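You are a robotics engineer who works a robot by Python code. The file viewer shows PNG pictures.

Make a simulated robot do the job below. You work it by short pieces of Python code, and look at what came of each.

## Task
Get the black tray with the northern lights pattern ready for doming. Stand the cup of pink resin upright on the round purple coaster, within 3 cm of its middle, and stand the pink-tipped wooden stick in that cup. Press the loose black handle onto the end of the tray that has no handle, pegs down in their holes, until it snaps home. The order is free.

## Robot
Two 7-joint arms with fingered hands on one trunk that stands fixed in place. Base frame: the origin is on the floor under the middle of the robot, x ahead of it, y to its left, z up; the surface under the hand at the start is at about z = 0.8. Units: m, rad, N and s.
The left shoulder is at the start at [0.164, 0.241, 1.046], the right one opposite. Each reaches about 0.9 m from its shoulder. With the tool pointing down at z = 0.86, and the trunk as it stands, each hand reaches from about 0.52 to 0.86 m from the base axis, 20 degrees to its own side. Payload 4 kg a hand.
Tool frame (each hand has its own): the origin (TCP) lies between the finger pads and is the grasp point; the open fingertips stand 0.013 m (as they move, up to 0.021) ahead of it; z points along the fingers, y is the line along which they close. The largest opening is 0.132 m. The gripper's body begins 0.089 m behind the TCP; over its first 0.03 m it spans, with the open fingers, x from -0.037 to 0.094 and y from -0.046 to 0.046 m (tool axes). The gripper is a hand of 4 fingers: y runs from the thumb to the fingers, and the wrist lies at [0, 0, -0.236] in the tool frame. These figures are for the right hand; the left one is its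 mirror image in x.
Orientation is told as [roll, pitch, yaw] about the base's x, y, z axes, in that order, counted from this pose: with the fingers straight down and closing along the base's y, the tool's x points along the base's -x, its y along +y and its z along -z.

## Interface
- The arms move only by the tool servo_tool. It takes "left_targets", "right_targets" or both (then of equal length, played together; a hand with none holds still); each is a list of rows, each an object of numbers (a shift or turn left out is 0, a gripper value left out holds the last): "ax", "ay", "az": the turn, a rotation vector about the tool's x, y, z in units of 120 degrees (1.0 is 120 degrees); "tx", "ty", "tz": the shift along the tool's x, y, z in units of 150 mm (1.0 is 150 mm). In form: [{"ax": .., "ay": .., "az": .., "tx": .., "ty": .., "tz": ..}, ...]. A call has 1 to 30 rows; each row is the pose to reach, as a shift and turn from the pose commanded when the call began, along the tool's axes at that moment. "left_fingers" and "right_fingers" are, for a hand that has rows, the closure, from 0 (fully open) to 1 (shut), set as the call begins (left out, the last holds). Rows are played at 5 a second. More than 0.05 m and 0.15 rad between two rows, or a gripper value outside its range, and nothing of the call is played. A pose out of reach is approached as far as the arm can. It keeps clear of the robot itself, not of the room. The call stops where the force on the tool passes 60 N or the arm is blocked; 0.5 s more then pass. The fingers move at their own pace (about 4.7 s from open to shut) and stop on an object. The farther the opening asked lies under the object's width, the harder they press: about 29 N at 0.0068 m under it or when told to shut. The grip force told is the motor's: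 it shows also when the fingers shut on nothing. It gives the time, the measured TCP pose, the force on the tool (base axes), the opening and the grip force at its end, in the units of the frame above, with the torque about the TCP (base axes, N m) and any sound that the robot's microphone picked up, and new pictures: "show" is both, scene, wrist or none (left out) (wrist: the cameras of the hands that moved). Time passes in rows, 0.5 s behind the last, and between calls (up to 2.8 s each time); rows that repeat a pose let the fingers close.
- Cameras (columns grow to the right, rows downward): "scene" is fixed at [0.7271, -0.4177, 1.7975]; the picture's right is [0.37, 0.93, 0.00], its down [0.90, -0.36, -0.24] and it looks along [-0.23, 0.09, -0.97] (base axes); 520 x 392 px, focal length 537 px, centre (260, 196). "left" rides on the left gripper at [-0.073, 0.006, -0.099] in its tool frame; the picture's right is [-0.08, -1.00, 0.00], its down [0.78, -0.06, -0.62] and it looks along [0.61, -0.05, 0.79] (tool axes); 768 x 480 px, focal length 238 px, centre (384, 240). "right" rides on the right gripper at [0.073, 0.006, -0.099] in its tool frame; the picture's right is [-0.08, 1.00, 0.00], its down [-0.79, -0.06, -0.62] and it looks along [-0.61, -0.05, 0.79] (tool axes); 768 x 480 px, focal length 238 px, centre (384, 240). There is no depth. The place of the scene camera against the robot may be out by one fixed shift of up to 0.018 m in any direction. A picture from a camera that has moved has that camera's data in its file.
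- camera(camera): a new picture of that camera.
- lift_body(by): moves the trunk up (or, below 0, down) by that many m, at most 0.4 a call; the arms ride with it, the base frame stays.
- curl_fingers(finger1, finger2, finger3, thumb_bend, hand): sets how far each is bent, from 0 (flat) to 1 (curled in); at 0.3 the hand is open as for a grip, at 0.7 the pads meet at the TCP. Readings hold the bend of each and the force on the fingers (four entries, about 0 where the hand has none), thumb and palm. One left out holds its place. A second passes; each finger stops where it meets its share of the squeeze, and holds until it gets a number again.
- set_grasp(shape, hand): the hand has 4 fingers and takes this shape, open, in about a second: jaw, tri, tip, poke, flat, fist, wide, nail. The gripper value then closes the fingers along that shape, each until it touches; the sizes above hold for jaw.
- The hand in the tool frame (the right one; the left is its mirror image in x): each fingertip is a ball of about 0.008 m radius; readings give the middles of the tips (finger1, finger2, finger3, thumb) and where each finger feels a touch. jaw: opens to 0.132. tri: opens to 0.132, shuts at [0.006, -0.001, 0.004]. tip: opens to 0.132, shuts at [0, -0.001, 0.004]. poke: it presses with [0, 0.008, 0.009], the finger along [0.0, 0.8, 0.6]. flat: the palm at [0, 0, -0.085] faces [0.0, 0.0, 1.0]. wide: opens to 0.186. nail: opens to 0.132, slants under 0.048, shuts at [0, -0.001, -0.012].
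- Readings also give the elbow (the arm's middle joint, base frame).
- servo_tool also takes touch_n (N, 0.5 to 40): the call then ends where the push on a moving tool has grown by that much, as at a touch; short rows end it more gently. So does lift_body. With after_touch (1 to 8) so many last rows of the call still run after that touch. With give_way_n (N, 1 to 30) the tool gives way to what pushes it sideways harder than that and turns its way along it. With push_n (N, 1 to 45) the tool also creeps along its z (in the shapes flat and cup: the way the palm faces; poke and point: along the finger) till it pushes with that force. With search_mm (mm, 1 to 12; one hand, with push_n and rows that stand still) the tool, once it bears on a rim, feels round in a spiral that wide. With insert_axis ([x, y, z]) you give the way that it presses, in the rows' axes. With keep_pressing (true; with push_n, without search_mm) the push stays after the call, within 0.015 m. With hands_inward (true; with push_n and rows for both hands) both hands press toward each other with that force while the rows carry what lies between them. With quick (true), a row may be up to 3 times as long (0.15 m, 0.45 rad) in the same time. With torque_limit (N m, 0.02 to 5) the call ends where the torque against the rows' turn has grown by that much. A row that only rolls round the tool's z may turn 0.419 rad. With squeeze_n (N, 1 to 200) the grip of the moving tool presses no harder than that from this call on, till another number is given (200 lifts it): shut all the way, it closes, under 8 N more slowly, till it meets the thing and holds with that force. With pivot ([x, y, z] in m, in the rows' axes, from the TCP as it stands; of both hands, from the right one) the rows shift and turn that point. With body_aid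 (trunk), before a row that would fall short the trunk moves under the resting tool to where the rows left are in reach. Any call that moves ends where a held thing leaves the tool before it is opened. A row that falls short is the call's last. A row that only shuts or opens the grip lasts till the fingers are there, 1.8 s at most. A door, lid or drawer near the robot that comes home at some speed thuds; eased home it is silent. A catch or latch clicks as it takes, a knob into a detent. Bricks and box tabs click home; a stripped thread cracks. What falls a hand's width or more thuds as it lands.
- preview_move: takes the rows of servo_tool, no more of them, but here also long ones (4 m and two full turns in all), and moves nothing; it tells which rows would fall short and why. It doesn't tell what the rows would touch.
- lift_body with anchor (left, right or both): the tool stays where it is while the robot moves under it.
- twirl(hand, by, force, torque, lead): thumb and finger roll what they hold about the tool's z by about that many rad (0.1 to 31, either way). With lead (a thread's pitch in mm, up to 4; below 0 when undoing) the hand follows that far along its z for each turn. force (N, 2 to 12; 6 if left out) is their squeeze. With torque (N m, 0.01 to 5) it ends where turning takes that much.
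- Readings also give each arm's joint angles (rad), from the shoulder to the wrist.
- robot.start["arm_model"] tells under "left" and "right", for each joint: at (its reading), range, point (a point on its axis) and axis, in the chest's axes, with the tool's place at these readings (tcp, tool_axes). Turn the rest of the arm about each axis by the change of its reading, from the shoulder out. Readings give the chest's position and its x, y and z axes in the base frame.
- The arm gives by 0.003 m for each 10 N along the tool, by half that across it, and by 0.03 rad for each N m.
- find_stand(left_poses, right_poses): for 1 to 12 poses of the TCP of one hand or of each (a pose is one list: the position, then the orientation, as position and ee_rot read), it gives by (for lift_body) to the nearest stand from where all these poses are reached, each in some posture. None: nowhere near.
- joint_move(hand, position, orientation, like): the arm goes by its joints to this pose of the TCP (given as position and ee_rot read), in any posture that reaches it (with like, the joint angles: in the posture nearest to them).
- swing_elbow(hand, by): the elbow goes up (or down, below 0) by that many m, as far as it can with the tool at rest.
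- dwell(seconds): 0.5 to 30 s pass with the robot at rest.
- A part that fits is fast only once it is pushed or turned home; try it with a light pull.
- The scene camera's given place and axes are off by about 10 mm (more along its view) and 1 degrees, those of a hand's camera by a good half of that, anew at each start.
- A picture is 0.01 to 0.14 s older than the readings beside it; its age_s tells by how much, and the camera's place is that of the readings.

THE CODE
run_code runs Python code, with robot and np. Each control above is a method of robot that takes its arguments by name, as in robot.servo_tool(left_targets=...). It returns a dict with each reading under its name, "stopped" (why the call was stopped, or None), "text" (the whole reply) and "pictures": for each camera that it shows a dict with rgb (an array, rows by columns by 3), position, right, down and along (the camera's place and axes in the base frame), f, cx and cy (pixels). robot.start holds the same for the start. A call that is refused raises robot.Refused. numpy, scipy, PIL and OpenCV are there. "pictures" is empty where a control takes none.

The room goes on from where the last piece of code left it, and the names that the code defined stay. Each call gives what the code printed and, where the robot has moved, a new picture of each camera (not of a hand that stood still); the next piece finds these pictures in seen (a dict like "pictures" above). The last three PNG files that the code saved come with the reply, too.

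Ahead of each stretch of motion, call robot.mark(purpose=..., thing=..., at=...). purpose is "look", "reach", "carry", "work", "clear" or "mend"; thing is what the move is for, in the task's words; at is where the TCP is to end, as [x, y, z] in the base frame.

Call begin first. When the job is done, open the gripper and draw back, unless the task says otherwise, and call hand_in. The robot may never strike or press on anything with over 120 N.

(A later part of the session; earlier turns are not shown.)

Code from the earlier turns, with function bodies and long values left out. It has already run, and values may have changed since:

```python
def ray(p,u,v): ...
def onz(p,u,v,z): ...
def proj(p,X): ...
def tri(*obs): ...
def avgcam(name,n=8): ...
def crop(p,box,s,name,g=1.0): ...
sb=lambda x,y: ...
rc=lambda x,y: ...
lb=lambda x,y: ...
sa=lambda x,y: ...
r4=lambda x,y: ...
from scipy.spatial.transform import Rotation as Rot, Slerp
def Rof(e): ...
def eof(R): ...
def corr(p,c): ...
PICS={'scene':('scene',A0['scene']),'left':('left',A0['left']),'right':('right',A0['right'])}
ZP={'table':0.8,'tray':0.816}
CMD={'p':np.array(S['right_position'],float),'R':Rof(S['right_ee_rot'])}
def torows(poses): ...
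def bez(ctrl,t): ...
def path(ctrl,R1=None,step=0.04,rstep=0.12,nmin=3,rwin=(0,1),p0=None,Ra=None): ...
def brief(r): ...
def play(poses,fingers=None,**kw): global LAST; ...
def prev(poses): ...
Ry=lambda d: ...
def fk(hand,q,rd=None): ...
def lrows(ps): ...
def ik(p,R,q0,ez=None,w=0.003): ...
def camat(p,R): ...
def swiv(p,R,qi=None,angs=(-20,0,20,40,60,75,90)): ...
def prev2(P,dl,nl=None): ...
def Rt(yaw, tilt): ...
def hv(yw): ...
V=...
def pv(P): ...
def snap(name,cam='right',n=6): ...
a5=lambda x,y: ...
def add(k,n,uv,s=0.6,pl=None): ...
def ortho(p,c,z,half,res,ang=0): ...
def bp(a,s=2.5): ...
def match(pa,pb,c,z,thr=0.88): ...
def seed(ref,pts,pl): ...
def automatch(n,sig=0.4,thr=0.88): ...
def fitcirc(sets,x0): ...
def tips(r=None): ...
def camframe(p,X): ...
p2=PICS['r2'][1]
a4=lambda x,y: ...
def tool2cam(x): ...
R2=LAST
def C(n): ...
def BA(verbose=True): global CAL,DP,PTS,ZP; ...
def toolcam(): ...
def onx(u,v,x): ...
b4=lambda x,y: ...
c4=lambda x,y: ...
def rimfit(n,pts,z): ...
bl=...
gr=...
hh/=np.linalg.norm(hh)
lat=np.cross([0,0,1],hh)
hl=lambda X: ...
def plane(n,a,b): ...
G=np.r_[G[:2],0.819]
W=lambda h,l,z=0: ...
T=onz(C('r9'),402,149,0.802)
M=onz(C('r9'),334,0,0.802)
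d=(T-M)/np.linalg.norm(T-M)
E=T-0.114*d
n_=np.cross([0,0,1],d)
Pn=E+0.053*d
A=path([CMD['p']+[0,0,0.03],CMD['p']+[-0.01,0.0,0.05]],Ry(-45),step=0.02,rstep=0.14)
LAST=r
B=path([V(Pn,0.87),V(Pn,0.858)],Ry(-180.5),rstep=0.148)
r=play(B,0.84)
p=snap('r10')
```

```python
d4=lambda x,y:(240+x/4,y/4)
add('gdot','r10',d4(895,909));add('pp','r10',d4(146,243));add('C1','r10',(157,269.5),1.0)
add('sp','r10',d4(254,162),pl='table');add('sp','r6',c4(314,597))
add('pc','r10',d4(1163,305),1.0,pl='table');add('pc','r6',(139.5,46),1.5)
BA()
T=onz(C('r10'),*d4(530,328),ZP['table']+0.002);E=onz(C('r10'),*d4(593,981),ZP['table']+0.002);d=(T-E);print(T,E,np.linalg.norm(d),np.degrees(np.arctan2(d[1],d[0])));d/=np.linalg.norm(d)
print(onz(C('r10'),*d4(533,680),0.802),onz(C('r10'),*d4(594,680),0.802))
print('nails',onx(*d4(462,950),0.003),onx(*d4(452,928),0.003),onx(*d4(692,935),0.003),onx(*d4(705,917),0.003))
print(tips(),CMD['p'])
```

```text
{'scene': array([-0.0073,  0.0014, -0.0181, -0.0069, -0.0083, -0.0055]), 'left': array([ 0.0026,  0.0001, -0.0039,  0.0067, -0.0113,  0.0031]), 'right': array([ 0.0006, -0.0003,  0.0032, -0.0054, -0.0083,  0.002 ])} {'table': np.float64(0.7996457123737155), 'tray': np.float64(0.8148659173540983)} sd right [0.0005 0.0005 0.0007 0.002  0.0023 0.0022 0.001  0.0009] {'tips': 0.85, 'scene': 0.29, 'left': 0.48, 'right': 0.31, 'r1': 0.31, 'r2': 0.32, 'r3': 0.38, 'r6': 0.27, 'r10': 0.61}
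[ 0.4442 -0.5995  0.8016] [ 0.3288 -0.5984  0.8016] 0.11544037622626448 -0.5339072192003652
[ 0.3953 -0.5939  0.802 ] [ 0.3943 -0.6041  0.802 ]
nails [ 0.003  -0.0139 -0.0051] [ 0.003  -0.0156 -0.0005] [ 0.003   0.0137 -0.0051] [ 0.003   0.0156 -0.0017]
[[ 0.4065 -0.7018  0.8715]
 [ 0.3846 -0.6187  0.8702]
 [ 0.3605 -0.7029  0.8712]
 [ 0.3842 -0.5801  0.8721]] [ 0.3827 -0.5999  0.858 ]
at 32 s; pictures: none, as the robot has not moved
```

```python
Rn=Ry(-180.5);gn=np.array([0.3818,-0.5993,0.8015])
r=play(path([gn],Rn,step=0.018))
if r['stopped'] is None and np.linalg.norm(r['right_contact_force'])<2.5:
    r=play([(gn,Rn)]*3,push_n=3)
p=snap('r11')
crop(p,(240,100,560,340),4,'a.png',0.7)
```

```text
clock: 33.7
right_position: [0.3825, -0.5992, 0.804]
right_ee_rot: [0.0, 0.001, 3.132]
right_contact_force: [0.2, 0.8, -0.2]
right_moment: [-0.01, 0.0, 0.02]
right_gripper_width: 0.022
right_grip_force: 0.1
right_shape: nail
right_bend: [0.01, 0.69, 0.01, 0.53]
right_finger forces: [0.1, 0.1, 0.0, 0.0, 0.0, 0.0]
right_fingertips: [[0.0231, 0.1018, -0.0121], [0.0005, 0.0189, -0.0112], [-0.0229, 0.1033, -0.0118], [-0.0003, -0.0197, -0.0133]]
right_joint angles: [2.124, 0.101, -1.491, 1.955, -1.621, 1.454, 2.67]
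right_elbow: [0.5006, -0.3075, 1.0763]
right joints allow a turn about the tool's z of: [0.175, -6.109]
trunk travel left (down, up): [-0.067, 0.284]
chest position: [0.1463, -0.0006, 1.0568]
chest axes: [[0.8946, 0.0, -0.4469], [0.0, 1.0, 0.0], [0.4469, 0.0, 0.8946]]
clock: 34.7
right_position: [0.3827, -0.6004, 0.8004]
right_ee_rot: [0.001, 0.001, 3.132]
right_contact_force: [0.2, 0.4, 0.1]
right_mean force: [0.0, 0.28, 0.02]
right_moment: [0.0, -0.01, 0.01]
right_gripper_width: 0.022
right_grip_force: 0.1
right_shape: nail
right_bend: [0.01, 0.69, 0.01, 0.53]
right_finger forces: [0.0, 0.0, 0.1, 0.0, 0.1, 0.1]
right_fingertips: [[0.0231, 0.1018, -0.0121], [0.0005, 0.0189, -0.0112], [-0.0229, 0.1033, -0.0118], [-0.0003, -0.0197, -0.0133]]
right_joint angles: [2.121, 0.101, -1.484, 1.955, -1.614, 1.449, 2.67]
right_elbow: [0.4987, -0.3057, 1.0727]
right joints allow a turn about the tool's z of: [0.175, -6.109]
trunk travel left (down, up): [-0.067, 0.284]
chest position: [0.1463, -0.0006, 1.0568]
chest axes: [[0.8946, 0.0, -0.447], [0.0, 1.0, 0.0], [0.447, 0.0, 0.8946]]
at 35 s; pictures: scene, right, a.png
```

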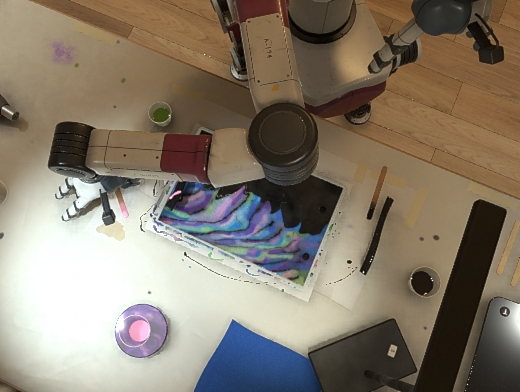

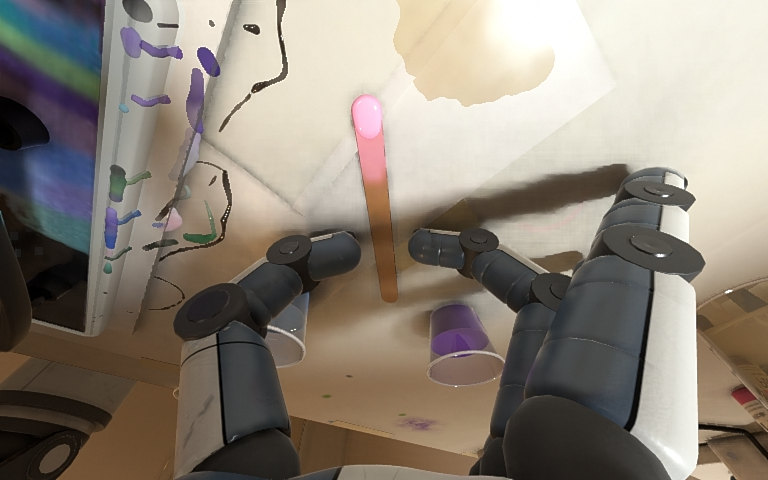

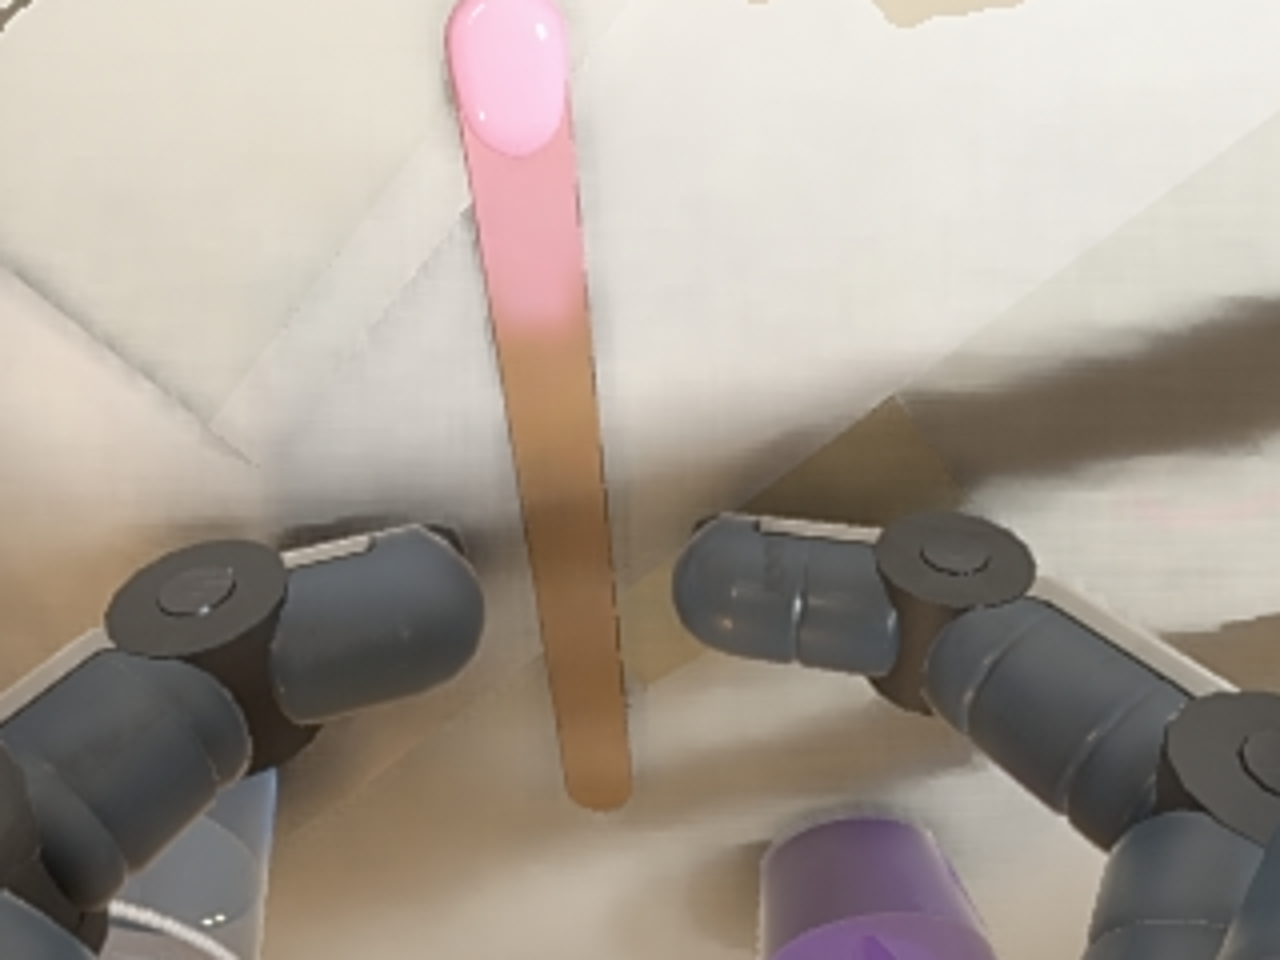

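```python
q=CMD['p']+[0,0.0006,0]
r=play([(q,CMD['R'])]*8,push_n=3)
if r['right_contact_force'][2]>1.5:
    r=play([(CMD['p'],CMD['R'])]*3,1.0,push_n=3,squeeze_n=5)
p=snap('r12')
crop(p,(290,150,490,310),6,'a.png',0.7)
```

```text
clock: 36.8
right_position: [0.3827, -0.5991, 0.7961]
right_ee_rot: [0.001, 0.001, 3.132]
right_contact_force: [-0.5, -0.4, 4.2]
right_mean force: [0.11, 0.21, 1.69]
right_moment: [-0.02, -0.01, -0.03]
right_gripper_width: 0.0216
right_grip_force: 0.0
right_shape: nail
right_bend: [0.01, 0.69, 0.01, 0.53]
right_finger forces: [0.1, 2.3, 0.0, 0.0, 1.4, 0.0]
right_fingertips: [[0.0231, 0.1018, -0.0121], [0.0005, 0.0189, -0.0112], [-0.0229, 0.1033, -0.0118], [-0.0003, -0.0197, -0.0133]]
right_touch: [-, [0.0, 0.016, -0.0029], -, [0.0002, -0.02, -0.0032]]
right_joint angles: [2.115, 0.103, -1.477, 1.957, -1.607, 1.443, 2.667]
right_elbow: [0.5028, -0.3071, 1.0731]
right joints allow a turn about the tool's z of: [0.175, -6.109]
trunk travel left (down, up): [-0.067, 0.284]
chest position: [0.1462, -0.0004, 1.0568]
chest axes: [[0.8946, -0.0001, -0.4468], [0.0, 1.0, -0.0002], [0.4468, 0.0002, 0.8946]]
clock: 38.6
right_position: [0.3828, -0.5993, 0.7979]
right_ee_rot: [0.009, 0.002, 3.133]
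right_contact_force: [-0.2, -1.3, 3.8]
right_mean force: [-0.54, -0.93, 2.84]
right_moment: [-0.39, -0.02, -0.02]
right_gripper_width: 0.0042
right_grip_force: 4.6
right_shape: nail
right_bend: [0.06, 0.74, 0.06, 0.89]
right_finger forces: [2.0, 4.4, 2.2, 0.0, 4.3, 0.1]
right_fingertips: [[0.0228, 0.098, -0.0084], [0.0, 0.009, -0.011], [-0.0233, 0.0981, -0.0078], [-0.0006, -0.014, -0.0125]]
right_touch: [[0.0232, 0.0977, -0.0027], [0.0001, 0.0033, -0.0042], [-0.0228, 0.0985, -0.0014], [-0.0003, -0.0073, -0.0035]]
right_joint angles: [2.115, 0.098, -1.478, 1.962, -1.602, 1.438, 2.667]
right_elbow: [0.5019, -0.3064, 1.0702]
right joints allow a turn about the tool's z of: [0.175, -6.109]
trunk travel left (down, up): [-0.067, 0.284]
chest position: [0.1461, -0.0004, 1.0568]
chest axes: [[0.8947, -0.0001, -0.4467], [0.0, 1.0, -0.0003], [0.4467, 0.0002, 0.8947]]
at 39 s; pictures: scene, right, a.png
```

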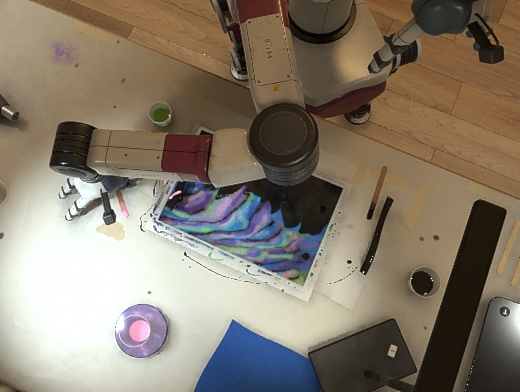

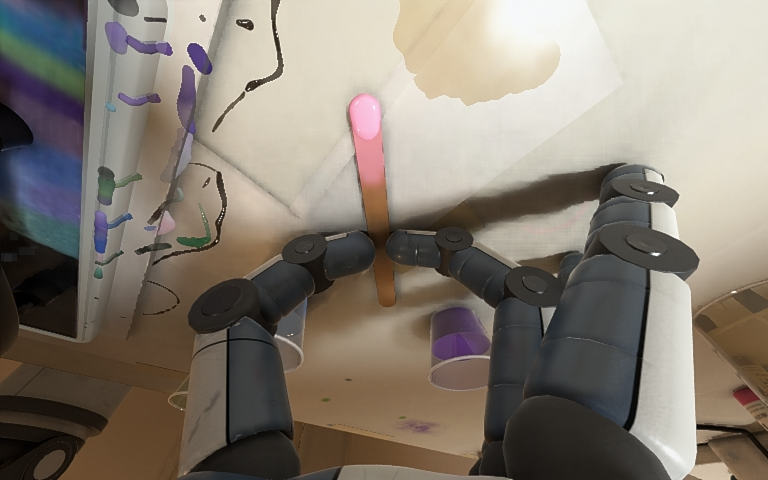

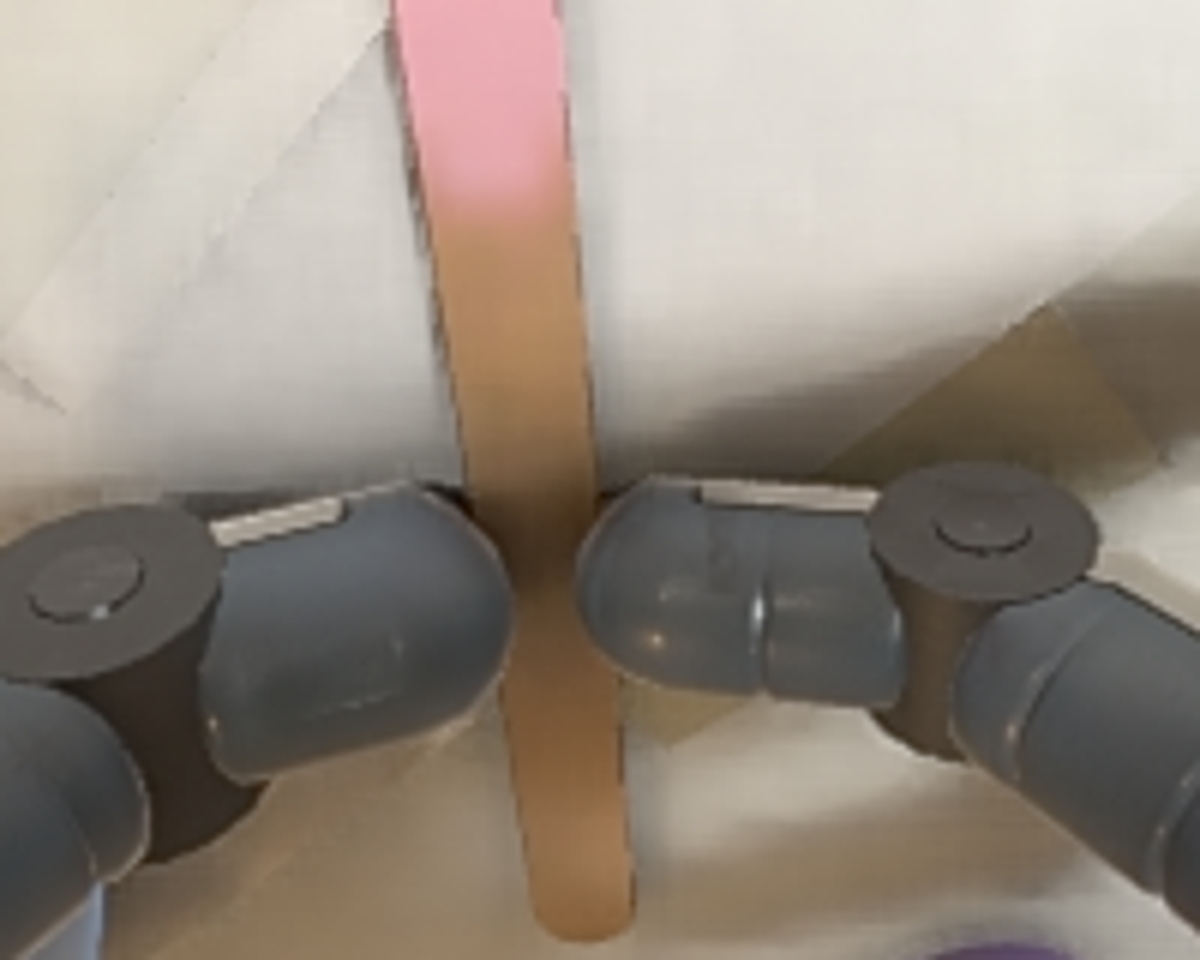

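```python
rim5=[(326.5,244),(442,243),(384,207.5),(384,280.5),(342,219),(426,218),(345,271),(424,270)]
crop(PICS['r5'][1],(310,150,460,300),6,'a.png')
cf=fitcirc([('r5',rim5),('r7',[(72,373),(155,383),(110,370),(120,383.5)])],[0.656,-0.638,0.854,0.027]);print(cf,rimfit('r5',rim5,0.8548))
cupc=np.r_[rimfit('r5',rim5,0.8548)[0][:2],0.8548]
tipT=np.array([0.0615,-0.002,-0.004])
def carry(yw,ztip=0.872):
    R=Rt(yw,-58);hx=hv(yw)
    e=V(cupc+0.006*hx,ztip)-R@tipT
    p0=CMD['p'];Lf=[(p0+[0,0,z],CMD['R']) for z in [0.006,0.014,0.022,0.032,0.046]]
    ps=[x[0] for x in path([Lf[-1][0]+[0.0,0,0.07],e+[-0.12,0,0.03],e],step=1,nmin=25,p0=Lf[-1][0])]
    ts=np.linspace(0,1,400);Pb=np.array([bez([Lf[-1][0],Lf[-1][0]+[0.0,0,0.08],e+[-0.12,0,0.03],e],t) for t in ts]);Ls=np.r_[0,np.cumsum(np.linalg.norm(np.diff(Pb,axis=0),axis=1))]
    ang=np.hypot(yw+180.5,58);n=int(np.ceil(np.radians(ang)/0.14))+3
    w=np.ones(n);w[:2]=[0.3,0.7];w[-3:]=[0.75,0.5,0.2];er=np.cumsum(w)/w.sum()
    w=np.ones(n);w[-4:]=[0.8,0.6,0.4,0.2];ep=np.cumsum(w)/w.sum()
    return Lf+[(np.array([np.interp(b*Ls[-1],Ls,Pb[:,i]) for i in range(3)]),Rt(-180.5+(yw+180.5)*a,-58*a)) for a,b in zip(er,ep)]
for yw in [-110,-90,-60,-45,-30,-20]:
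    P=carry(yw);print(yw,end=' ');pv((P+[(P[-1][0]-[0,0,0.06],P[-1][1])])[1:])
```

```text
(array([ 0.6532, -0.6381,  0.857 ,  0.027 ]), np.float64(0.0018774450210544066)) (array([ 0.6554, -0.6376,  0.0272]), np.float64(0.00033048508260624665))
-110 20 [['every row is in reach']]
-90 22 [['every row is in reach']]
-60 25 [['every row is in reach']]
-45 27 [['every row is in reach']]
-30 29 [['every row is in reach']]
-20 30 [['every row is in reach']]
at 39 s; pictures: scene, a.png
```

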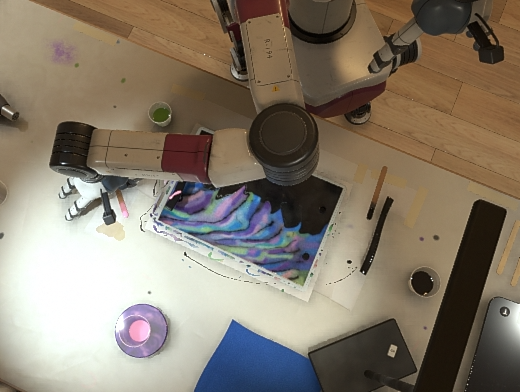

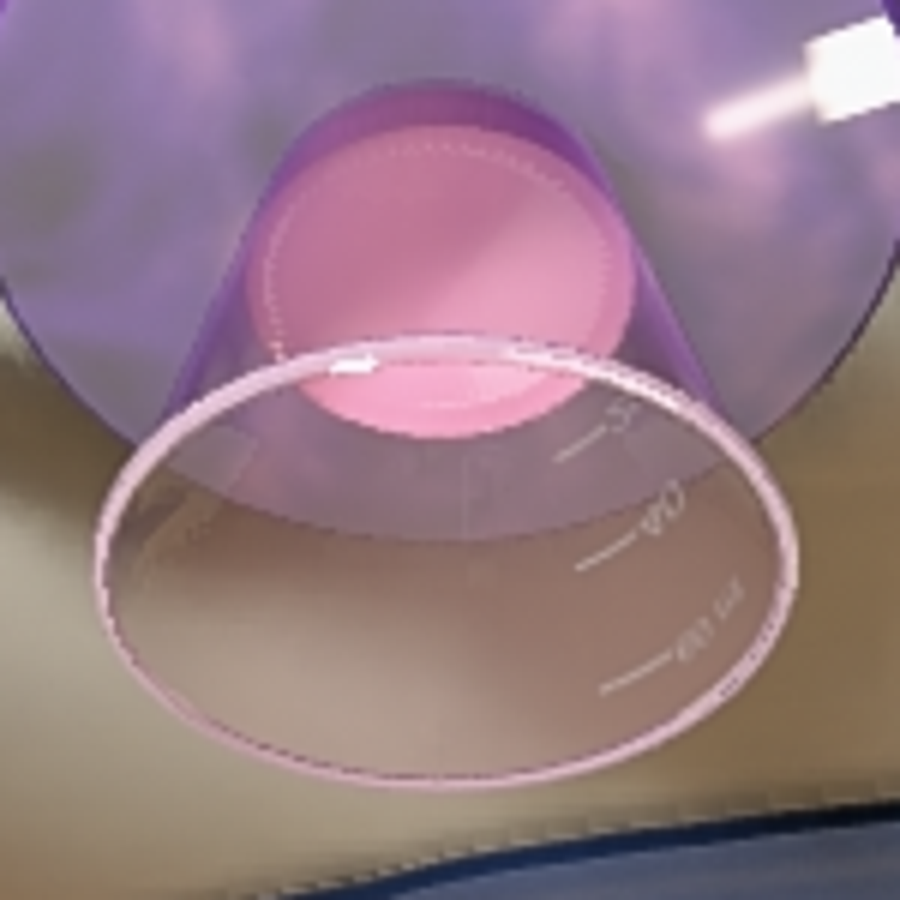

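```python
P=carry(-105);q=np.array(LAST['right_joint angles'])
for t,R in P+[(P[-1][0]-[0,0,0.06],P[-1][1])]:
    q,e,el=ik(t,R,q)
    print(t.round(3),'tip',(t+R@tipT).round(3),'cam',(t+R@[0.094,0,-0.089]).round(3),'f1',(t+R@[0.032,0.1,0]).round(3),q.round(1),el.round(2))
pv(P+[(P[-1][0]-[0,0,0.06],P[-1][1])])
```

```text
[ 0.383 -0.599  0.804] tip [ 0.444 -0.598  0.808] cam [ 0.477 -0.599  0.893] f1 [ 0.414 -0.7    0.805] [ 2.1  0.1 -1.5  2.  -1.6  1.4  2.7] [ 0.5  -0.3   1.08]
[ 0.383 -0.599  0.812] tip [ 0.444 -0.598  0.816] cam [ 0.477 -0.599  0.901] f1 [ 0.414 -0.7    0.813] [ 2.1  0.1 -1.5  2.  -1.6  1.5  2.7] [ 0.5  -0.3   1.08]
[ 0.383 -0.599  0.82 ] tip [ 0.444 -0.598  0.824] cam [ 0.477 -0.599  0.909] f1 [ 0.414 -0.7    0.821] [ 2.1  0.1 -1.5  2.  -1.6  1.5  2.7] [ 0.5  -0.3   1.08]
[ 0.383 -0.599  0.83 ] tip [ 0.444 -0.598  0.834] cam [ 0.477 -0.599  0.919] f1 [ 0.414 -0.7    0.831] [ 2.2  0.1 -1.5  2.  -1.7  1.5  2.7] [ 0.5  -0.3   1.09]
[ 0.383 -0.599  0.844] tip [ 0.444 -0.598  0.848] cam [ 0.477 -0.599  0.933] f1 [ 0.414 -0.7    0.845] [ 2.2  0.1 -1.6  2.  -1.7  1.5  2.7] [ 0.5 -0.3  1.1]
[ 0.388 -0.601  0.868] tip [ 0.449 -0.598  0.87 ] cam [ 0.484 -0.599  0.954] f1 [ 0.422 -0.701  0.867] [ 2.2  0.1 -1.6  1.9 -1.8  1.5  2.7] [ 0.5  -0.3   1.11]
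[ 0.401 -0.607  0.887] tip [ 0.462 -0.599  0.886] cam [ 0.501 -0.597  0.968] f1 [ 0.442 -0.703  0.885] [ 2.2  0.1 -1.7  1.8 -1.8  1.6  2.7] [ 0.5  -0.3   1.11]
[ 0.418 -0.614  0.902] tip [ 0.478 -0.6    0.896] cam [ 0.523 -0.593  0.975] f1 [ 0.47  -0.706  0.897] [ 2.2  0.1 -1.7  1.7 -1.9  1.6  2.7] [ 0.5  -0.29  1.11]
[ 0.439 -0.622  0.913] tip [ 0.496 -0.602  0.902] cam [ 0.546 -0.588  0.977] f1 [ 0.499 -0.708  0.905] [ 2.2  0.1 -1.7  1.6 -1.9  1.6  2.7] [ 0.5  -0.29  1.1 ]
[ 0.461 -0.63   0.921] tip [ 0.514 -0.604  0.905] cam [ 0.568 -0.582  0.976] f1 [ 0.529 -0.709  0.911] [ 2.2  0.  -1.7  1.5 -2.   1.6  2.7] [ 0.5  -0.29  1.09]
[ 0.483 -0.637  0.927] tip [ 0.533 -0.606  0.906] cam [ 0.589 -0.577  0.972] f1 [ 0.558 -0.709  0.914] [ 2.1  0.  -1.7  1.4 -2.   1.6  2.7] [ 0.5  -0.28  1.09]
[ 0.506 -0.644  0.931] tip [ 0.551 -0.609  0.906] cam [ 0.607 -0.571  0.965] f1 [ 0.588 -0.708  0.916] [ 2.1  0.  -1.8  1.3 -2.   1.6  2.7] [ 0.51 -0.28  1.08]
[ 0.53  -0.65   0.933] tip [ 0.569 -0.613  0.903] cam [ 0.624 -0.565  0.957] f1 [ 0.617 -0.707  0.916] [ 2.1  0.  -1.8  1.3 -2.1  1.5  2.7] [ 0.51 -0.28  1.07]
[ 0.554 -0.656  0.934] tip [ 0.586 -0.616  0.9  ] cam [ 0.64  -0.56   0.948] f1 [ 0.645 -0.704  0.914] [ 2.   0.  -1.8  1.2 -2.1  1.5  2.6] [ 0.51 -0.27  1.06]
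[ 0.578 -0.66   0.933] tip [ 0.604 -0.62   0.895] cam [ 0.654 -0.556  0.936] f1 [ 0.673 -0.7    0.912] [ 2.  -0.  -1.8  1.2 -2.1  1.4  2.6] [ 0.51 -0.27  1.05]
[ 0.602 -0.664  0.931] tip [ 0.622 -0.624  0.889] cam [ 0.666 -0.552  0.924] f1 [ 0.699 -0.695  0.908] [ 2.  -0.  -1.8  1.1 -2.1  1.3  2.6] [ 0.51 -0.26  1.03]
[ 0.621 -0.666  0.928] tip [ 0.636 -0.627  0.883] cam [ 0.673 -0.549  0.91 ] f1 [ 0.721 -0.688  0.903] [ 1.9 -0.1 -1.9  1.1 -2.1  1.3  2.6] [ 0.51 -0.25  1.02]
[ 0.635 -0.667  0.925] tip [ 0.646 -0.63   0.877] cam [ 0.677 -0.547  0.9  ] f1 [ 0.736 -0.682  0.899] [ 1.9 -0.1 -1.9  1.1 -2.1  1.2  2.6] [ 0.51 -0.24  1.01]
[ 0.645 -0.667  0.923] tip [ 0.653 -0.631  0.874] cam [ 0.68  -0.546  0.893] f1 [ 0.746 -0.678  0.896] [ 1.9 -0.1 -1.9  1.2 -2.1  1.1  2.5] [ 0.5  -0.23  1.  ]
[ 0.65  -0.667  0.922] tip [ 0.657 -0.632  0.872] cam [ 0.682 -0.546  0.889] f1 [ 0.751 -0.677  0.895] [ 1.9 -0.1 -1.9  1.2 -2.1  1.1  2.5] [ 0.5  -0.23  1.  ]
[ 0.65  -0.667  0.862] tip [ 0.657 -0.632  0.812] cam [ 0.682 -0.546  0.829] f1 [ 0.751 -0.677  0.835] [ 1.8 -0.1 -1.9  1.1 -2.1  1.1  2.6] [ 0.5  -0.23  0.96]
21 [['every row is in reach']]
at 39 s; pictures: scene
```

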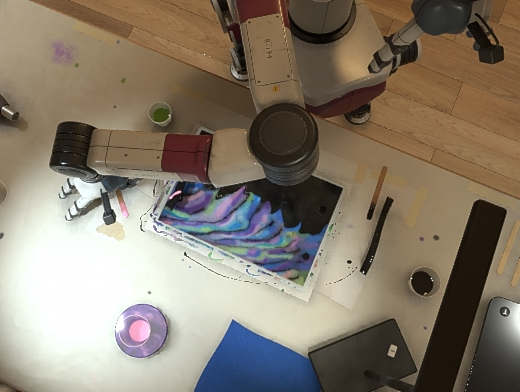

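```python
robot.mark(purpose='carry',thing='pink-tipped wooden stick',at=(P[-1][0]-[0,0,0.058]).tolist())
r=play(P)
p=snap('r13')
crop(p,(240,0,560,300),4,'a.png',0.8)
crop(avgcam('scene'),(70,260,230,392),7,'b.png',1.0)
```

```text
clock: 43.1
right_position: [0.6508, -0.6683, 0.9162]
right_ee_rot: [-0.017, -1.001, -1.817]
right_contact_force: [0.1, -0.1, -0.5]
right_moment: [0.04, -0.03, 0.01]
right_gripper_width: 0.0043
right_grip_force: 4.6
right_shape: nail
right_bend: [0.12, 0.74, 0.13, 0.89]
right_finger forces: [0.0, 4.4, 0.1, 0.0, 4.4, 0.1]
right_fingertips: [[0.0234, 0.0924, -0.0033], [0.0, 0.009, -0.011], [-0.023, 0.0906, -0.0024], [-0.0006, -0.014, -0.0125]]
right_touch: [-, [0.0, 0.0031, -0.0042], -, [0.0002, -0.007, -0.0041]]
right_joint angles: [1.852, -0.11, -1.887, 1.147, -2.068, 1.114, 2.534]
right_elbow: [0.5058, -0.2323, 0.9924]
right joints allow a turn about the tool's z of: [0.524, -5.76]
trunk travel left (down, up): [-0.067, 0.284]
chest position: [0.1463, -0.0007, 1.0568]
chest axes: [[0.8946, 0.0001, -0.4468], [0.0, 1.0, 0.0002], [0.4468, -0.0001, 0.8946]]
at 43 s; pictures: scene, right, a.png, b.png
```

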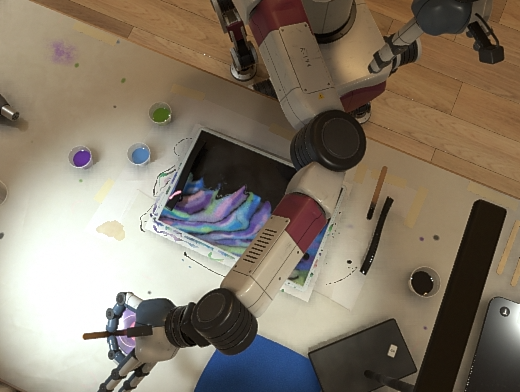

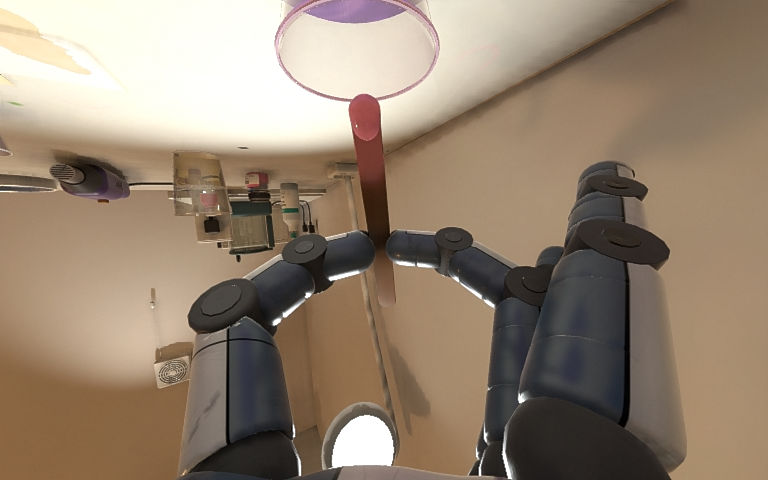

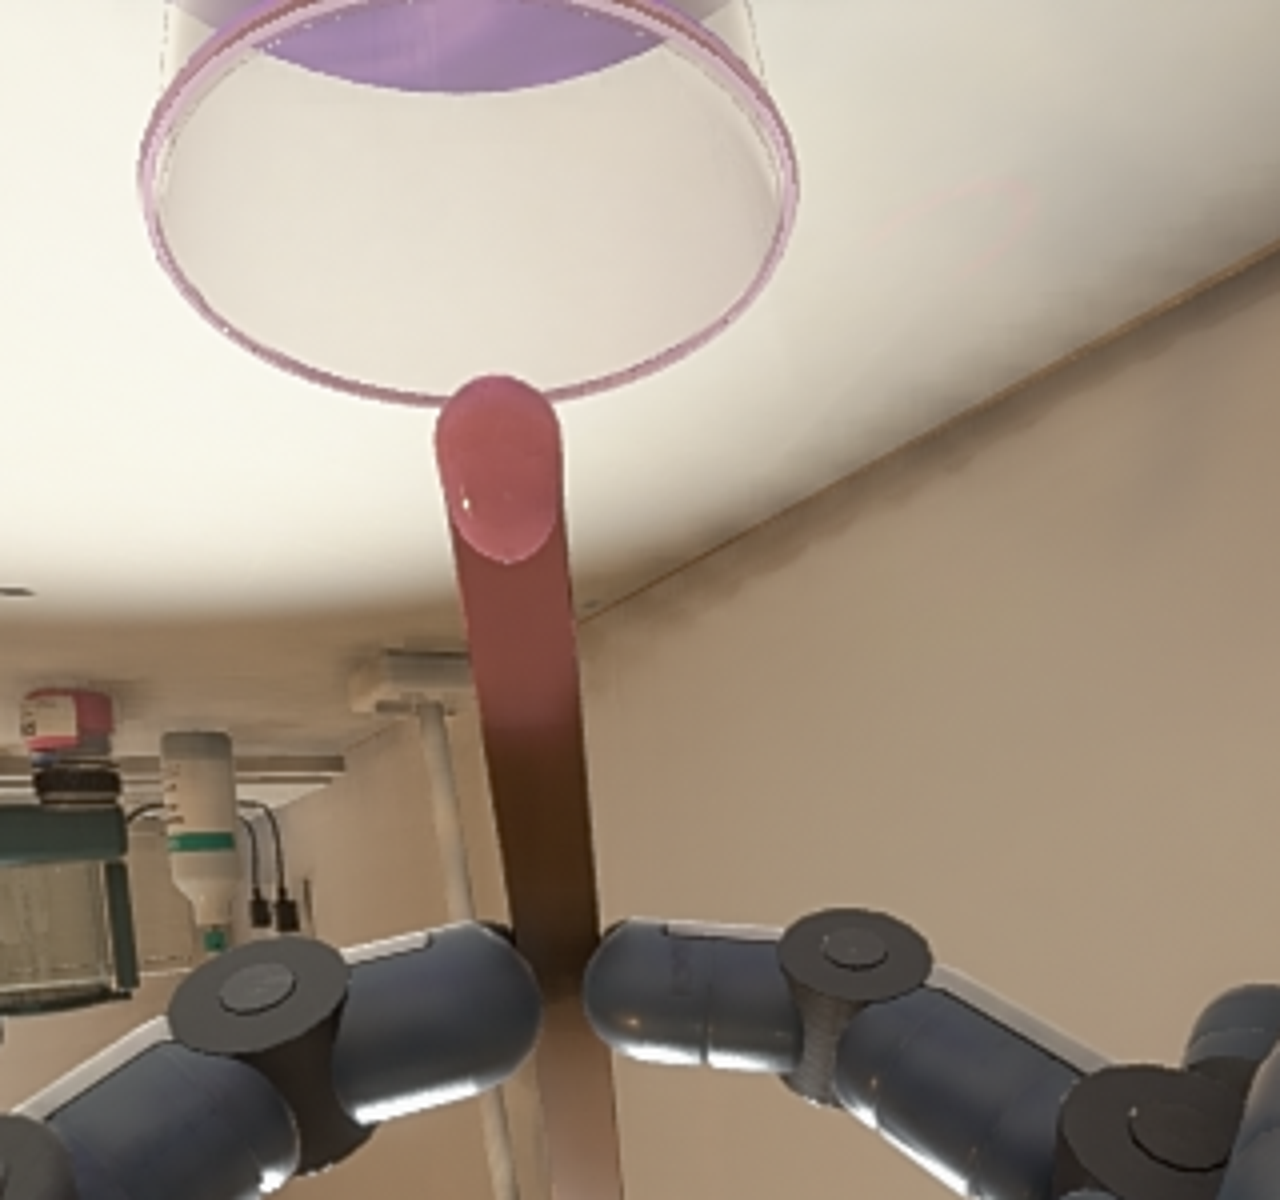

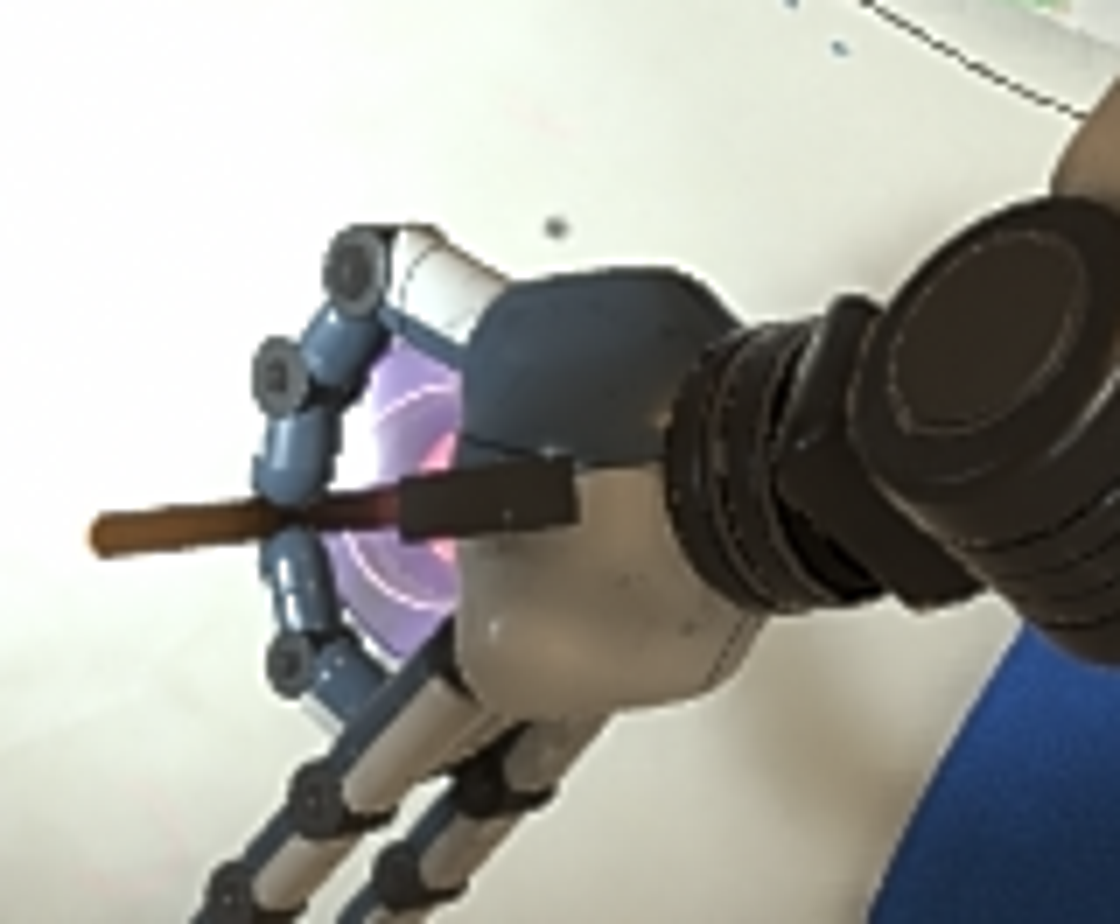

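```python
def posefrom(p):
    M=np.array([p['right'],p['down'],p['along']],float).T;M2=np.array([p2['right'],p2['down'],p2['along']],float).T
    Rr=Rof(R2['right_ee_rot']);R=Rot.from_matrix(M@M2.T@Rr).as_matrix();o=Rr.T@(np.array(p2['position'])-R2['right_position'])
    return np.array(p['position'])-R@o,R,o
t,R,o=posefrom(PICS['r13'][1]);print(t,eof(R),o,CMD['p'],eof(CMD['R']))
print(rimfit('r13',[d4(145,175),d4(793,180),d4(420,400),d4(228,332),d4(727,320),d4(215,55),d4(720,55)],0.8548))
print(fitcirc([('r5',rim5),('r13',[d4(145,175),d4(793,180),d4(420,400),d4(228,332),d4(727,320),d4(215,55),d4(720,55)])],[0.656,-0.638,0.854,0.027]))
print('tip',t+R@tipT,proj(C('r13'),t+R@tipT),d4(498,376))
print(fk('right',LAST['right_joint angles'])[0])
```

```text
[ 0.6511 -0.6668  0.9177] [-0.0195 -1.0004 -1.8127] [ 0.0736  0.0057 -0.0982] [ 0.6496 -0.6671  0.922 ] [ 0.     -1.0123 -1.8326]
(array([ 0.6549, -0.6372,  0.0269]), np.float64(0.00027300770898316604))
(array([ 0.6551, -0.6374,  0.8548,  0.0271]), np.float64(0.0005663985649841975))
tip [ 0.658  -0.6308  0.8681] [363.3071  93.3241] (364.5, 94.0)
[ 0.6505 -0.6686  0.9183]
at 43 s; pictures: none, as the robot has not moved
```

```python
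CMD['p']=(t+np.array(LAST['right_position']))/2;CMD['R']=Rof(LAST['right_ee_rot'])
e=CMD['p']+[0,0,-0.055]+0.003*hv(-104)+[-0.0008,0,0]
r=play(path([e],step=0.015))
p=snap('r14')
crop(p,(240,0,560,300),4,'a.png',0.8)
```

```text
clock: 44.6
right_position: [0.6502, -0.6653, 0.863]
right_ee_rot: [-0.014, -1.002, -1.818]
right_contact_force: [0.6, 0.8, -0.3]
right_moment: [0.01, 0.03, -0.01]
right_gripper_width: 0.0043
right_grip_force: 5.0
right_shape: nail
right_bend: [0.12, 0.74, 0.13, 0.89]
right_finger forces: [0.1, 4.3, 0.1, 0.0, 4.4, 0.0]
right_fingertips: [[0.0234, 0.0924, -0.0033], [0.0, 0.009, -0.011], [-0.023, 0.0906, -0.0024], [-0.0006, -0.014, -0.0125]]
right_touch: [-, [0.0005, 0.0034, -0.0042], -, [0.0, -0.0068, -0.0036]]
right_joint angles: [1.765, -0.117, -1.866, 1.14, -2.04, 1.079, 2.606]
right_elbow: [0.4979, -0.2313, 0.9653]
right joints allow a turn about the tool's z of: [0.349, -5.934]
trunk travel left (down, up): [-0.067, 0.284]
chest position: [0.1463, -0.0006, 1.0568]
chest axes: [[0.8945, 0.0, -0.447], [0.0, 1.0, 0.0], [0.447, 0.0, 0.8945]]
at 45 s; pictures: scene, right, a.png
```

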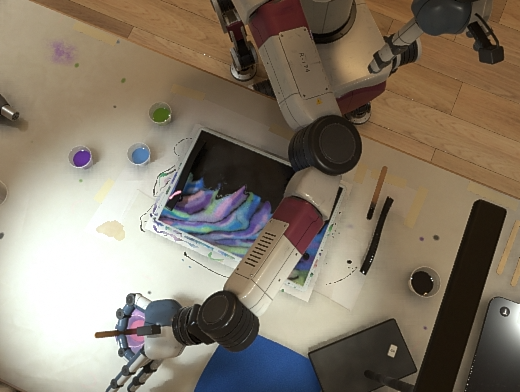

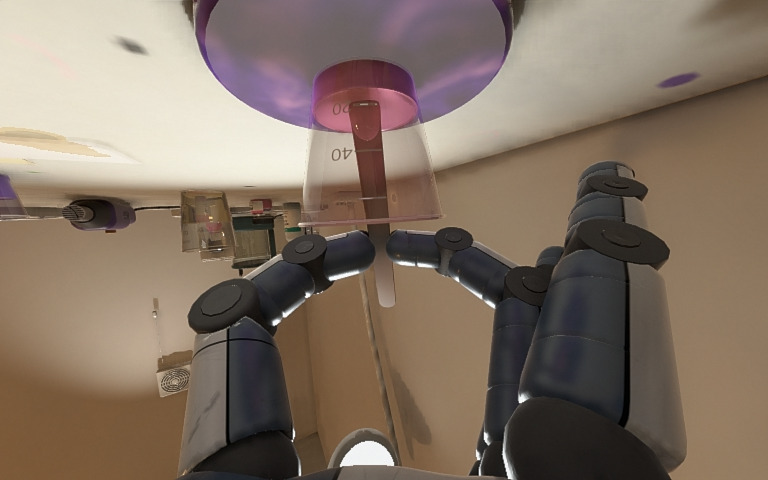

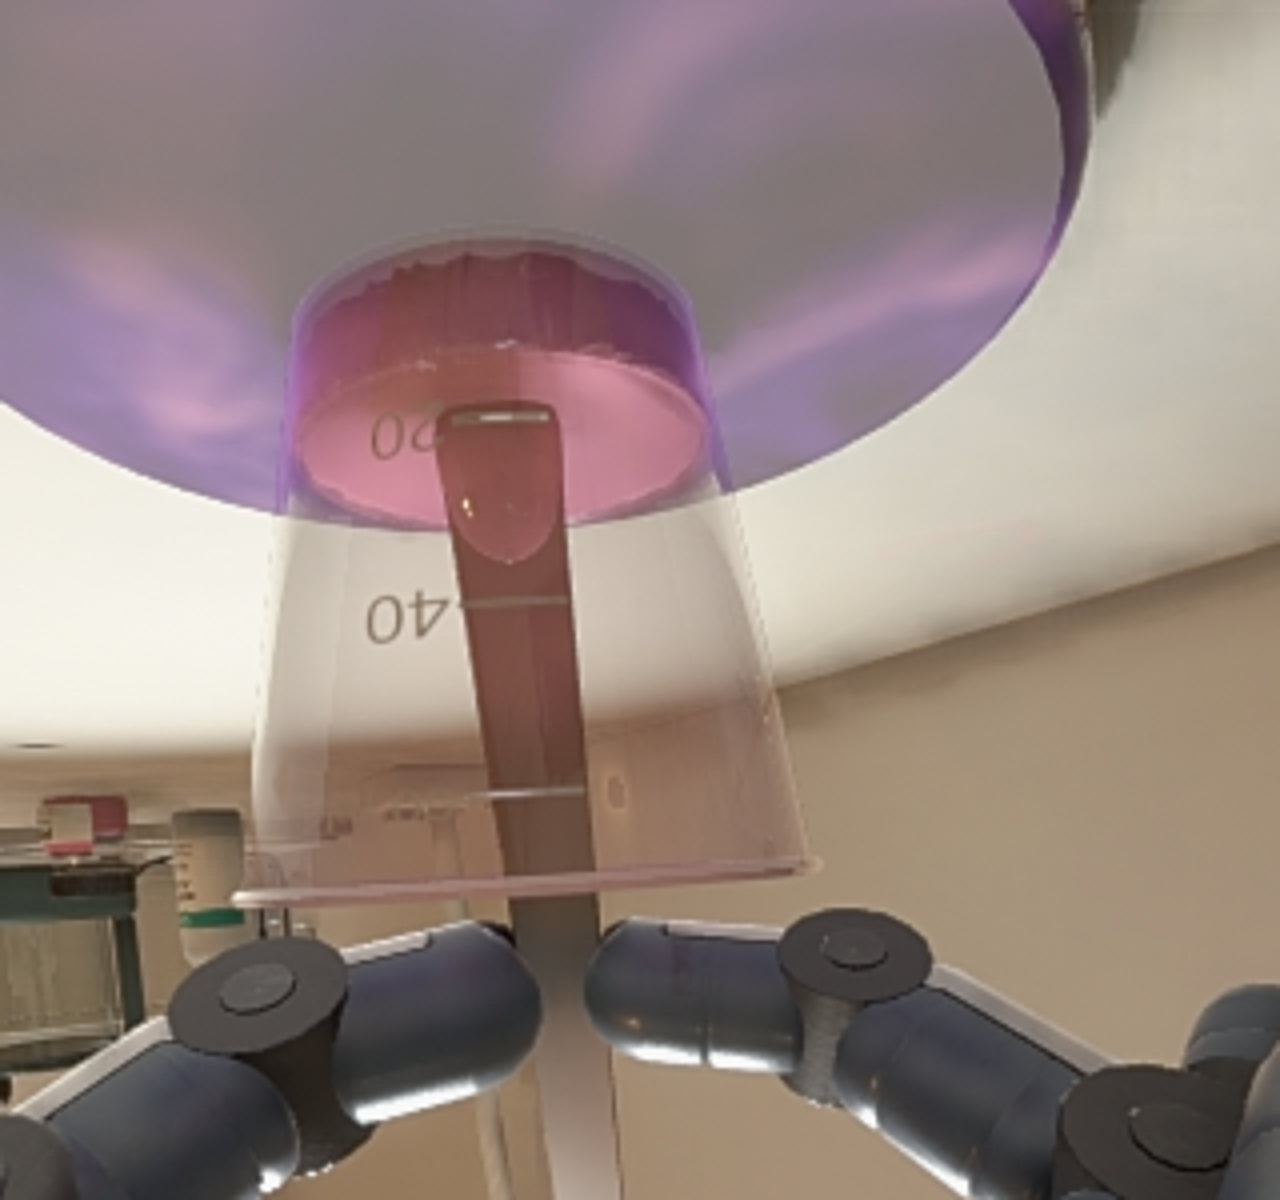

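```python
robot.mark(purpose='clear',thing='pink-tipped wooden stick',at=CMD['p'].tolist())
r=play([(CMD['p'],CMD['R'])],0.8)
p=snap('r15')
crop(p,(240,20,560,340),3.5,'a.png',0.8)
crop(avgcam('scene'),(70,260,230,392),7,'b.png',1.0)
```

```text
clock: 46.7
right_position: [0.6504, -0.6653, 0.8633]
right_ee_rot: [-0.015, -1.001, -1.817]
right_contact_force: [-0.2, 0.2, -0.7]
right_mean force: [0.11, 0.1, 0.05]
right_moment: [-0.02, -0.01, 0.0]
right_gripper_width: 0.026
right_grip_force: 0.1
right_shape: nail
right_bend: [0.02, 0.67, 0.03, 0.51]
right_finger forces: [0.1, 0.1, 0.0, 0.0, 0.0, 0.1]
right_fingertips: [[0.0229, 0.1007, -0.0111], [-0.0006, 0.0213, -0.0105], [-0.022, 0.0984, -0.009], [0.0001, -0.0234, -0.0129]]
right_joint angles: [1.765, -0.117, -1.866, 1.14, -2.04, 1.079, 2.606]
right_elbow: [0.4979, -0.2313, 0.9653]
right joints allow a turn about the tool's z of: [0.349, -5.934]
trunk travel left (down, up): [-0.067, 0.284]
chest position: [0.1463, -0.0006, 1.0568]
chest axes: [[0.8946, 0.0, -0.4469], [0.0, 1.0, 0.0], [0.4469, 0.0, 0.8946]]
at 47 s; pictures: scene, right, a.png, b.png
```

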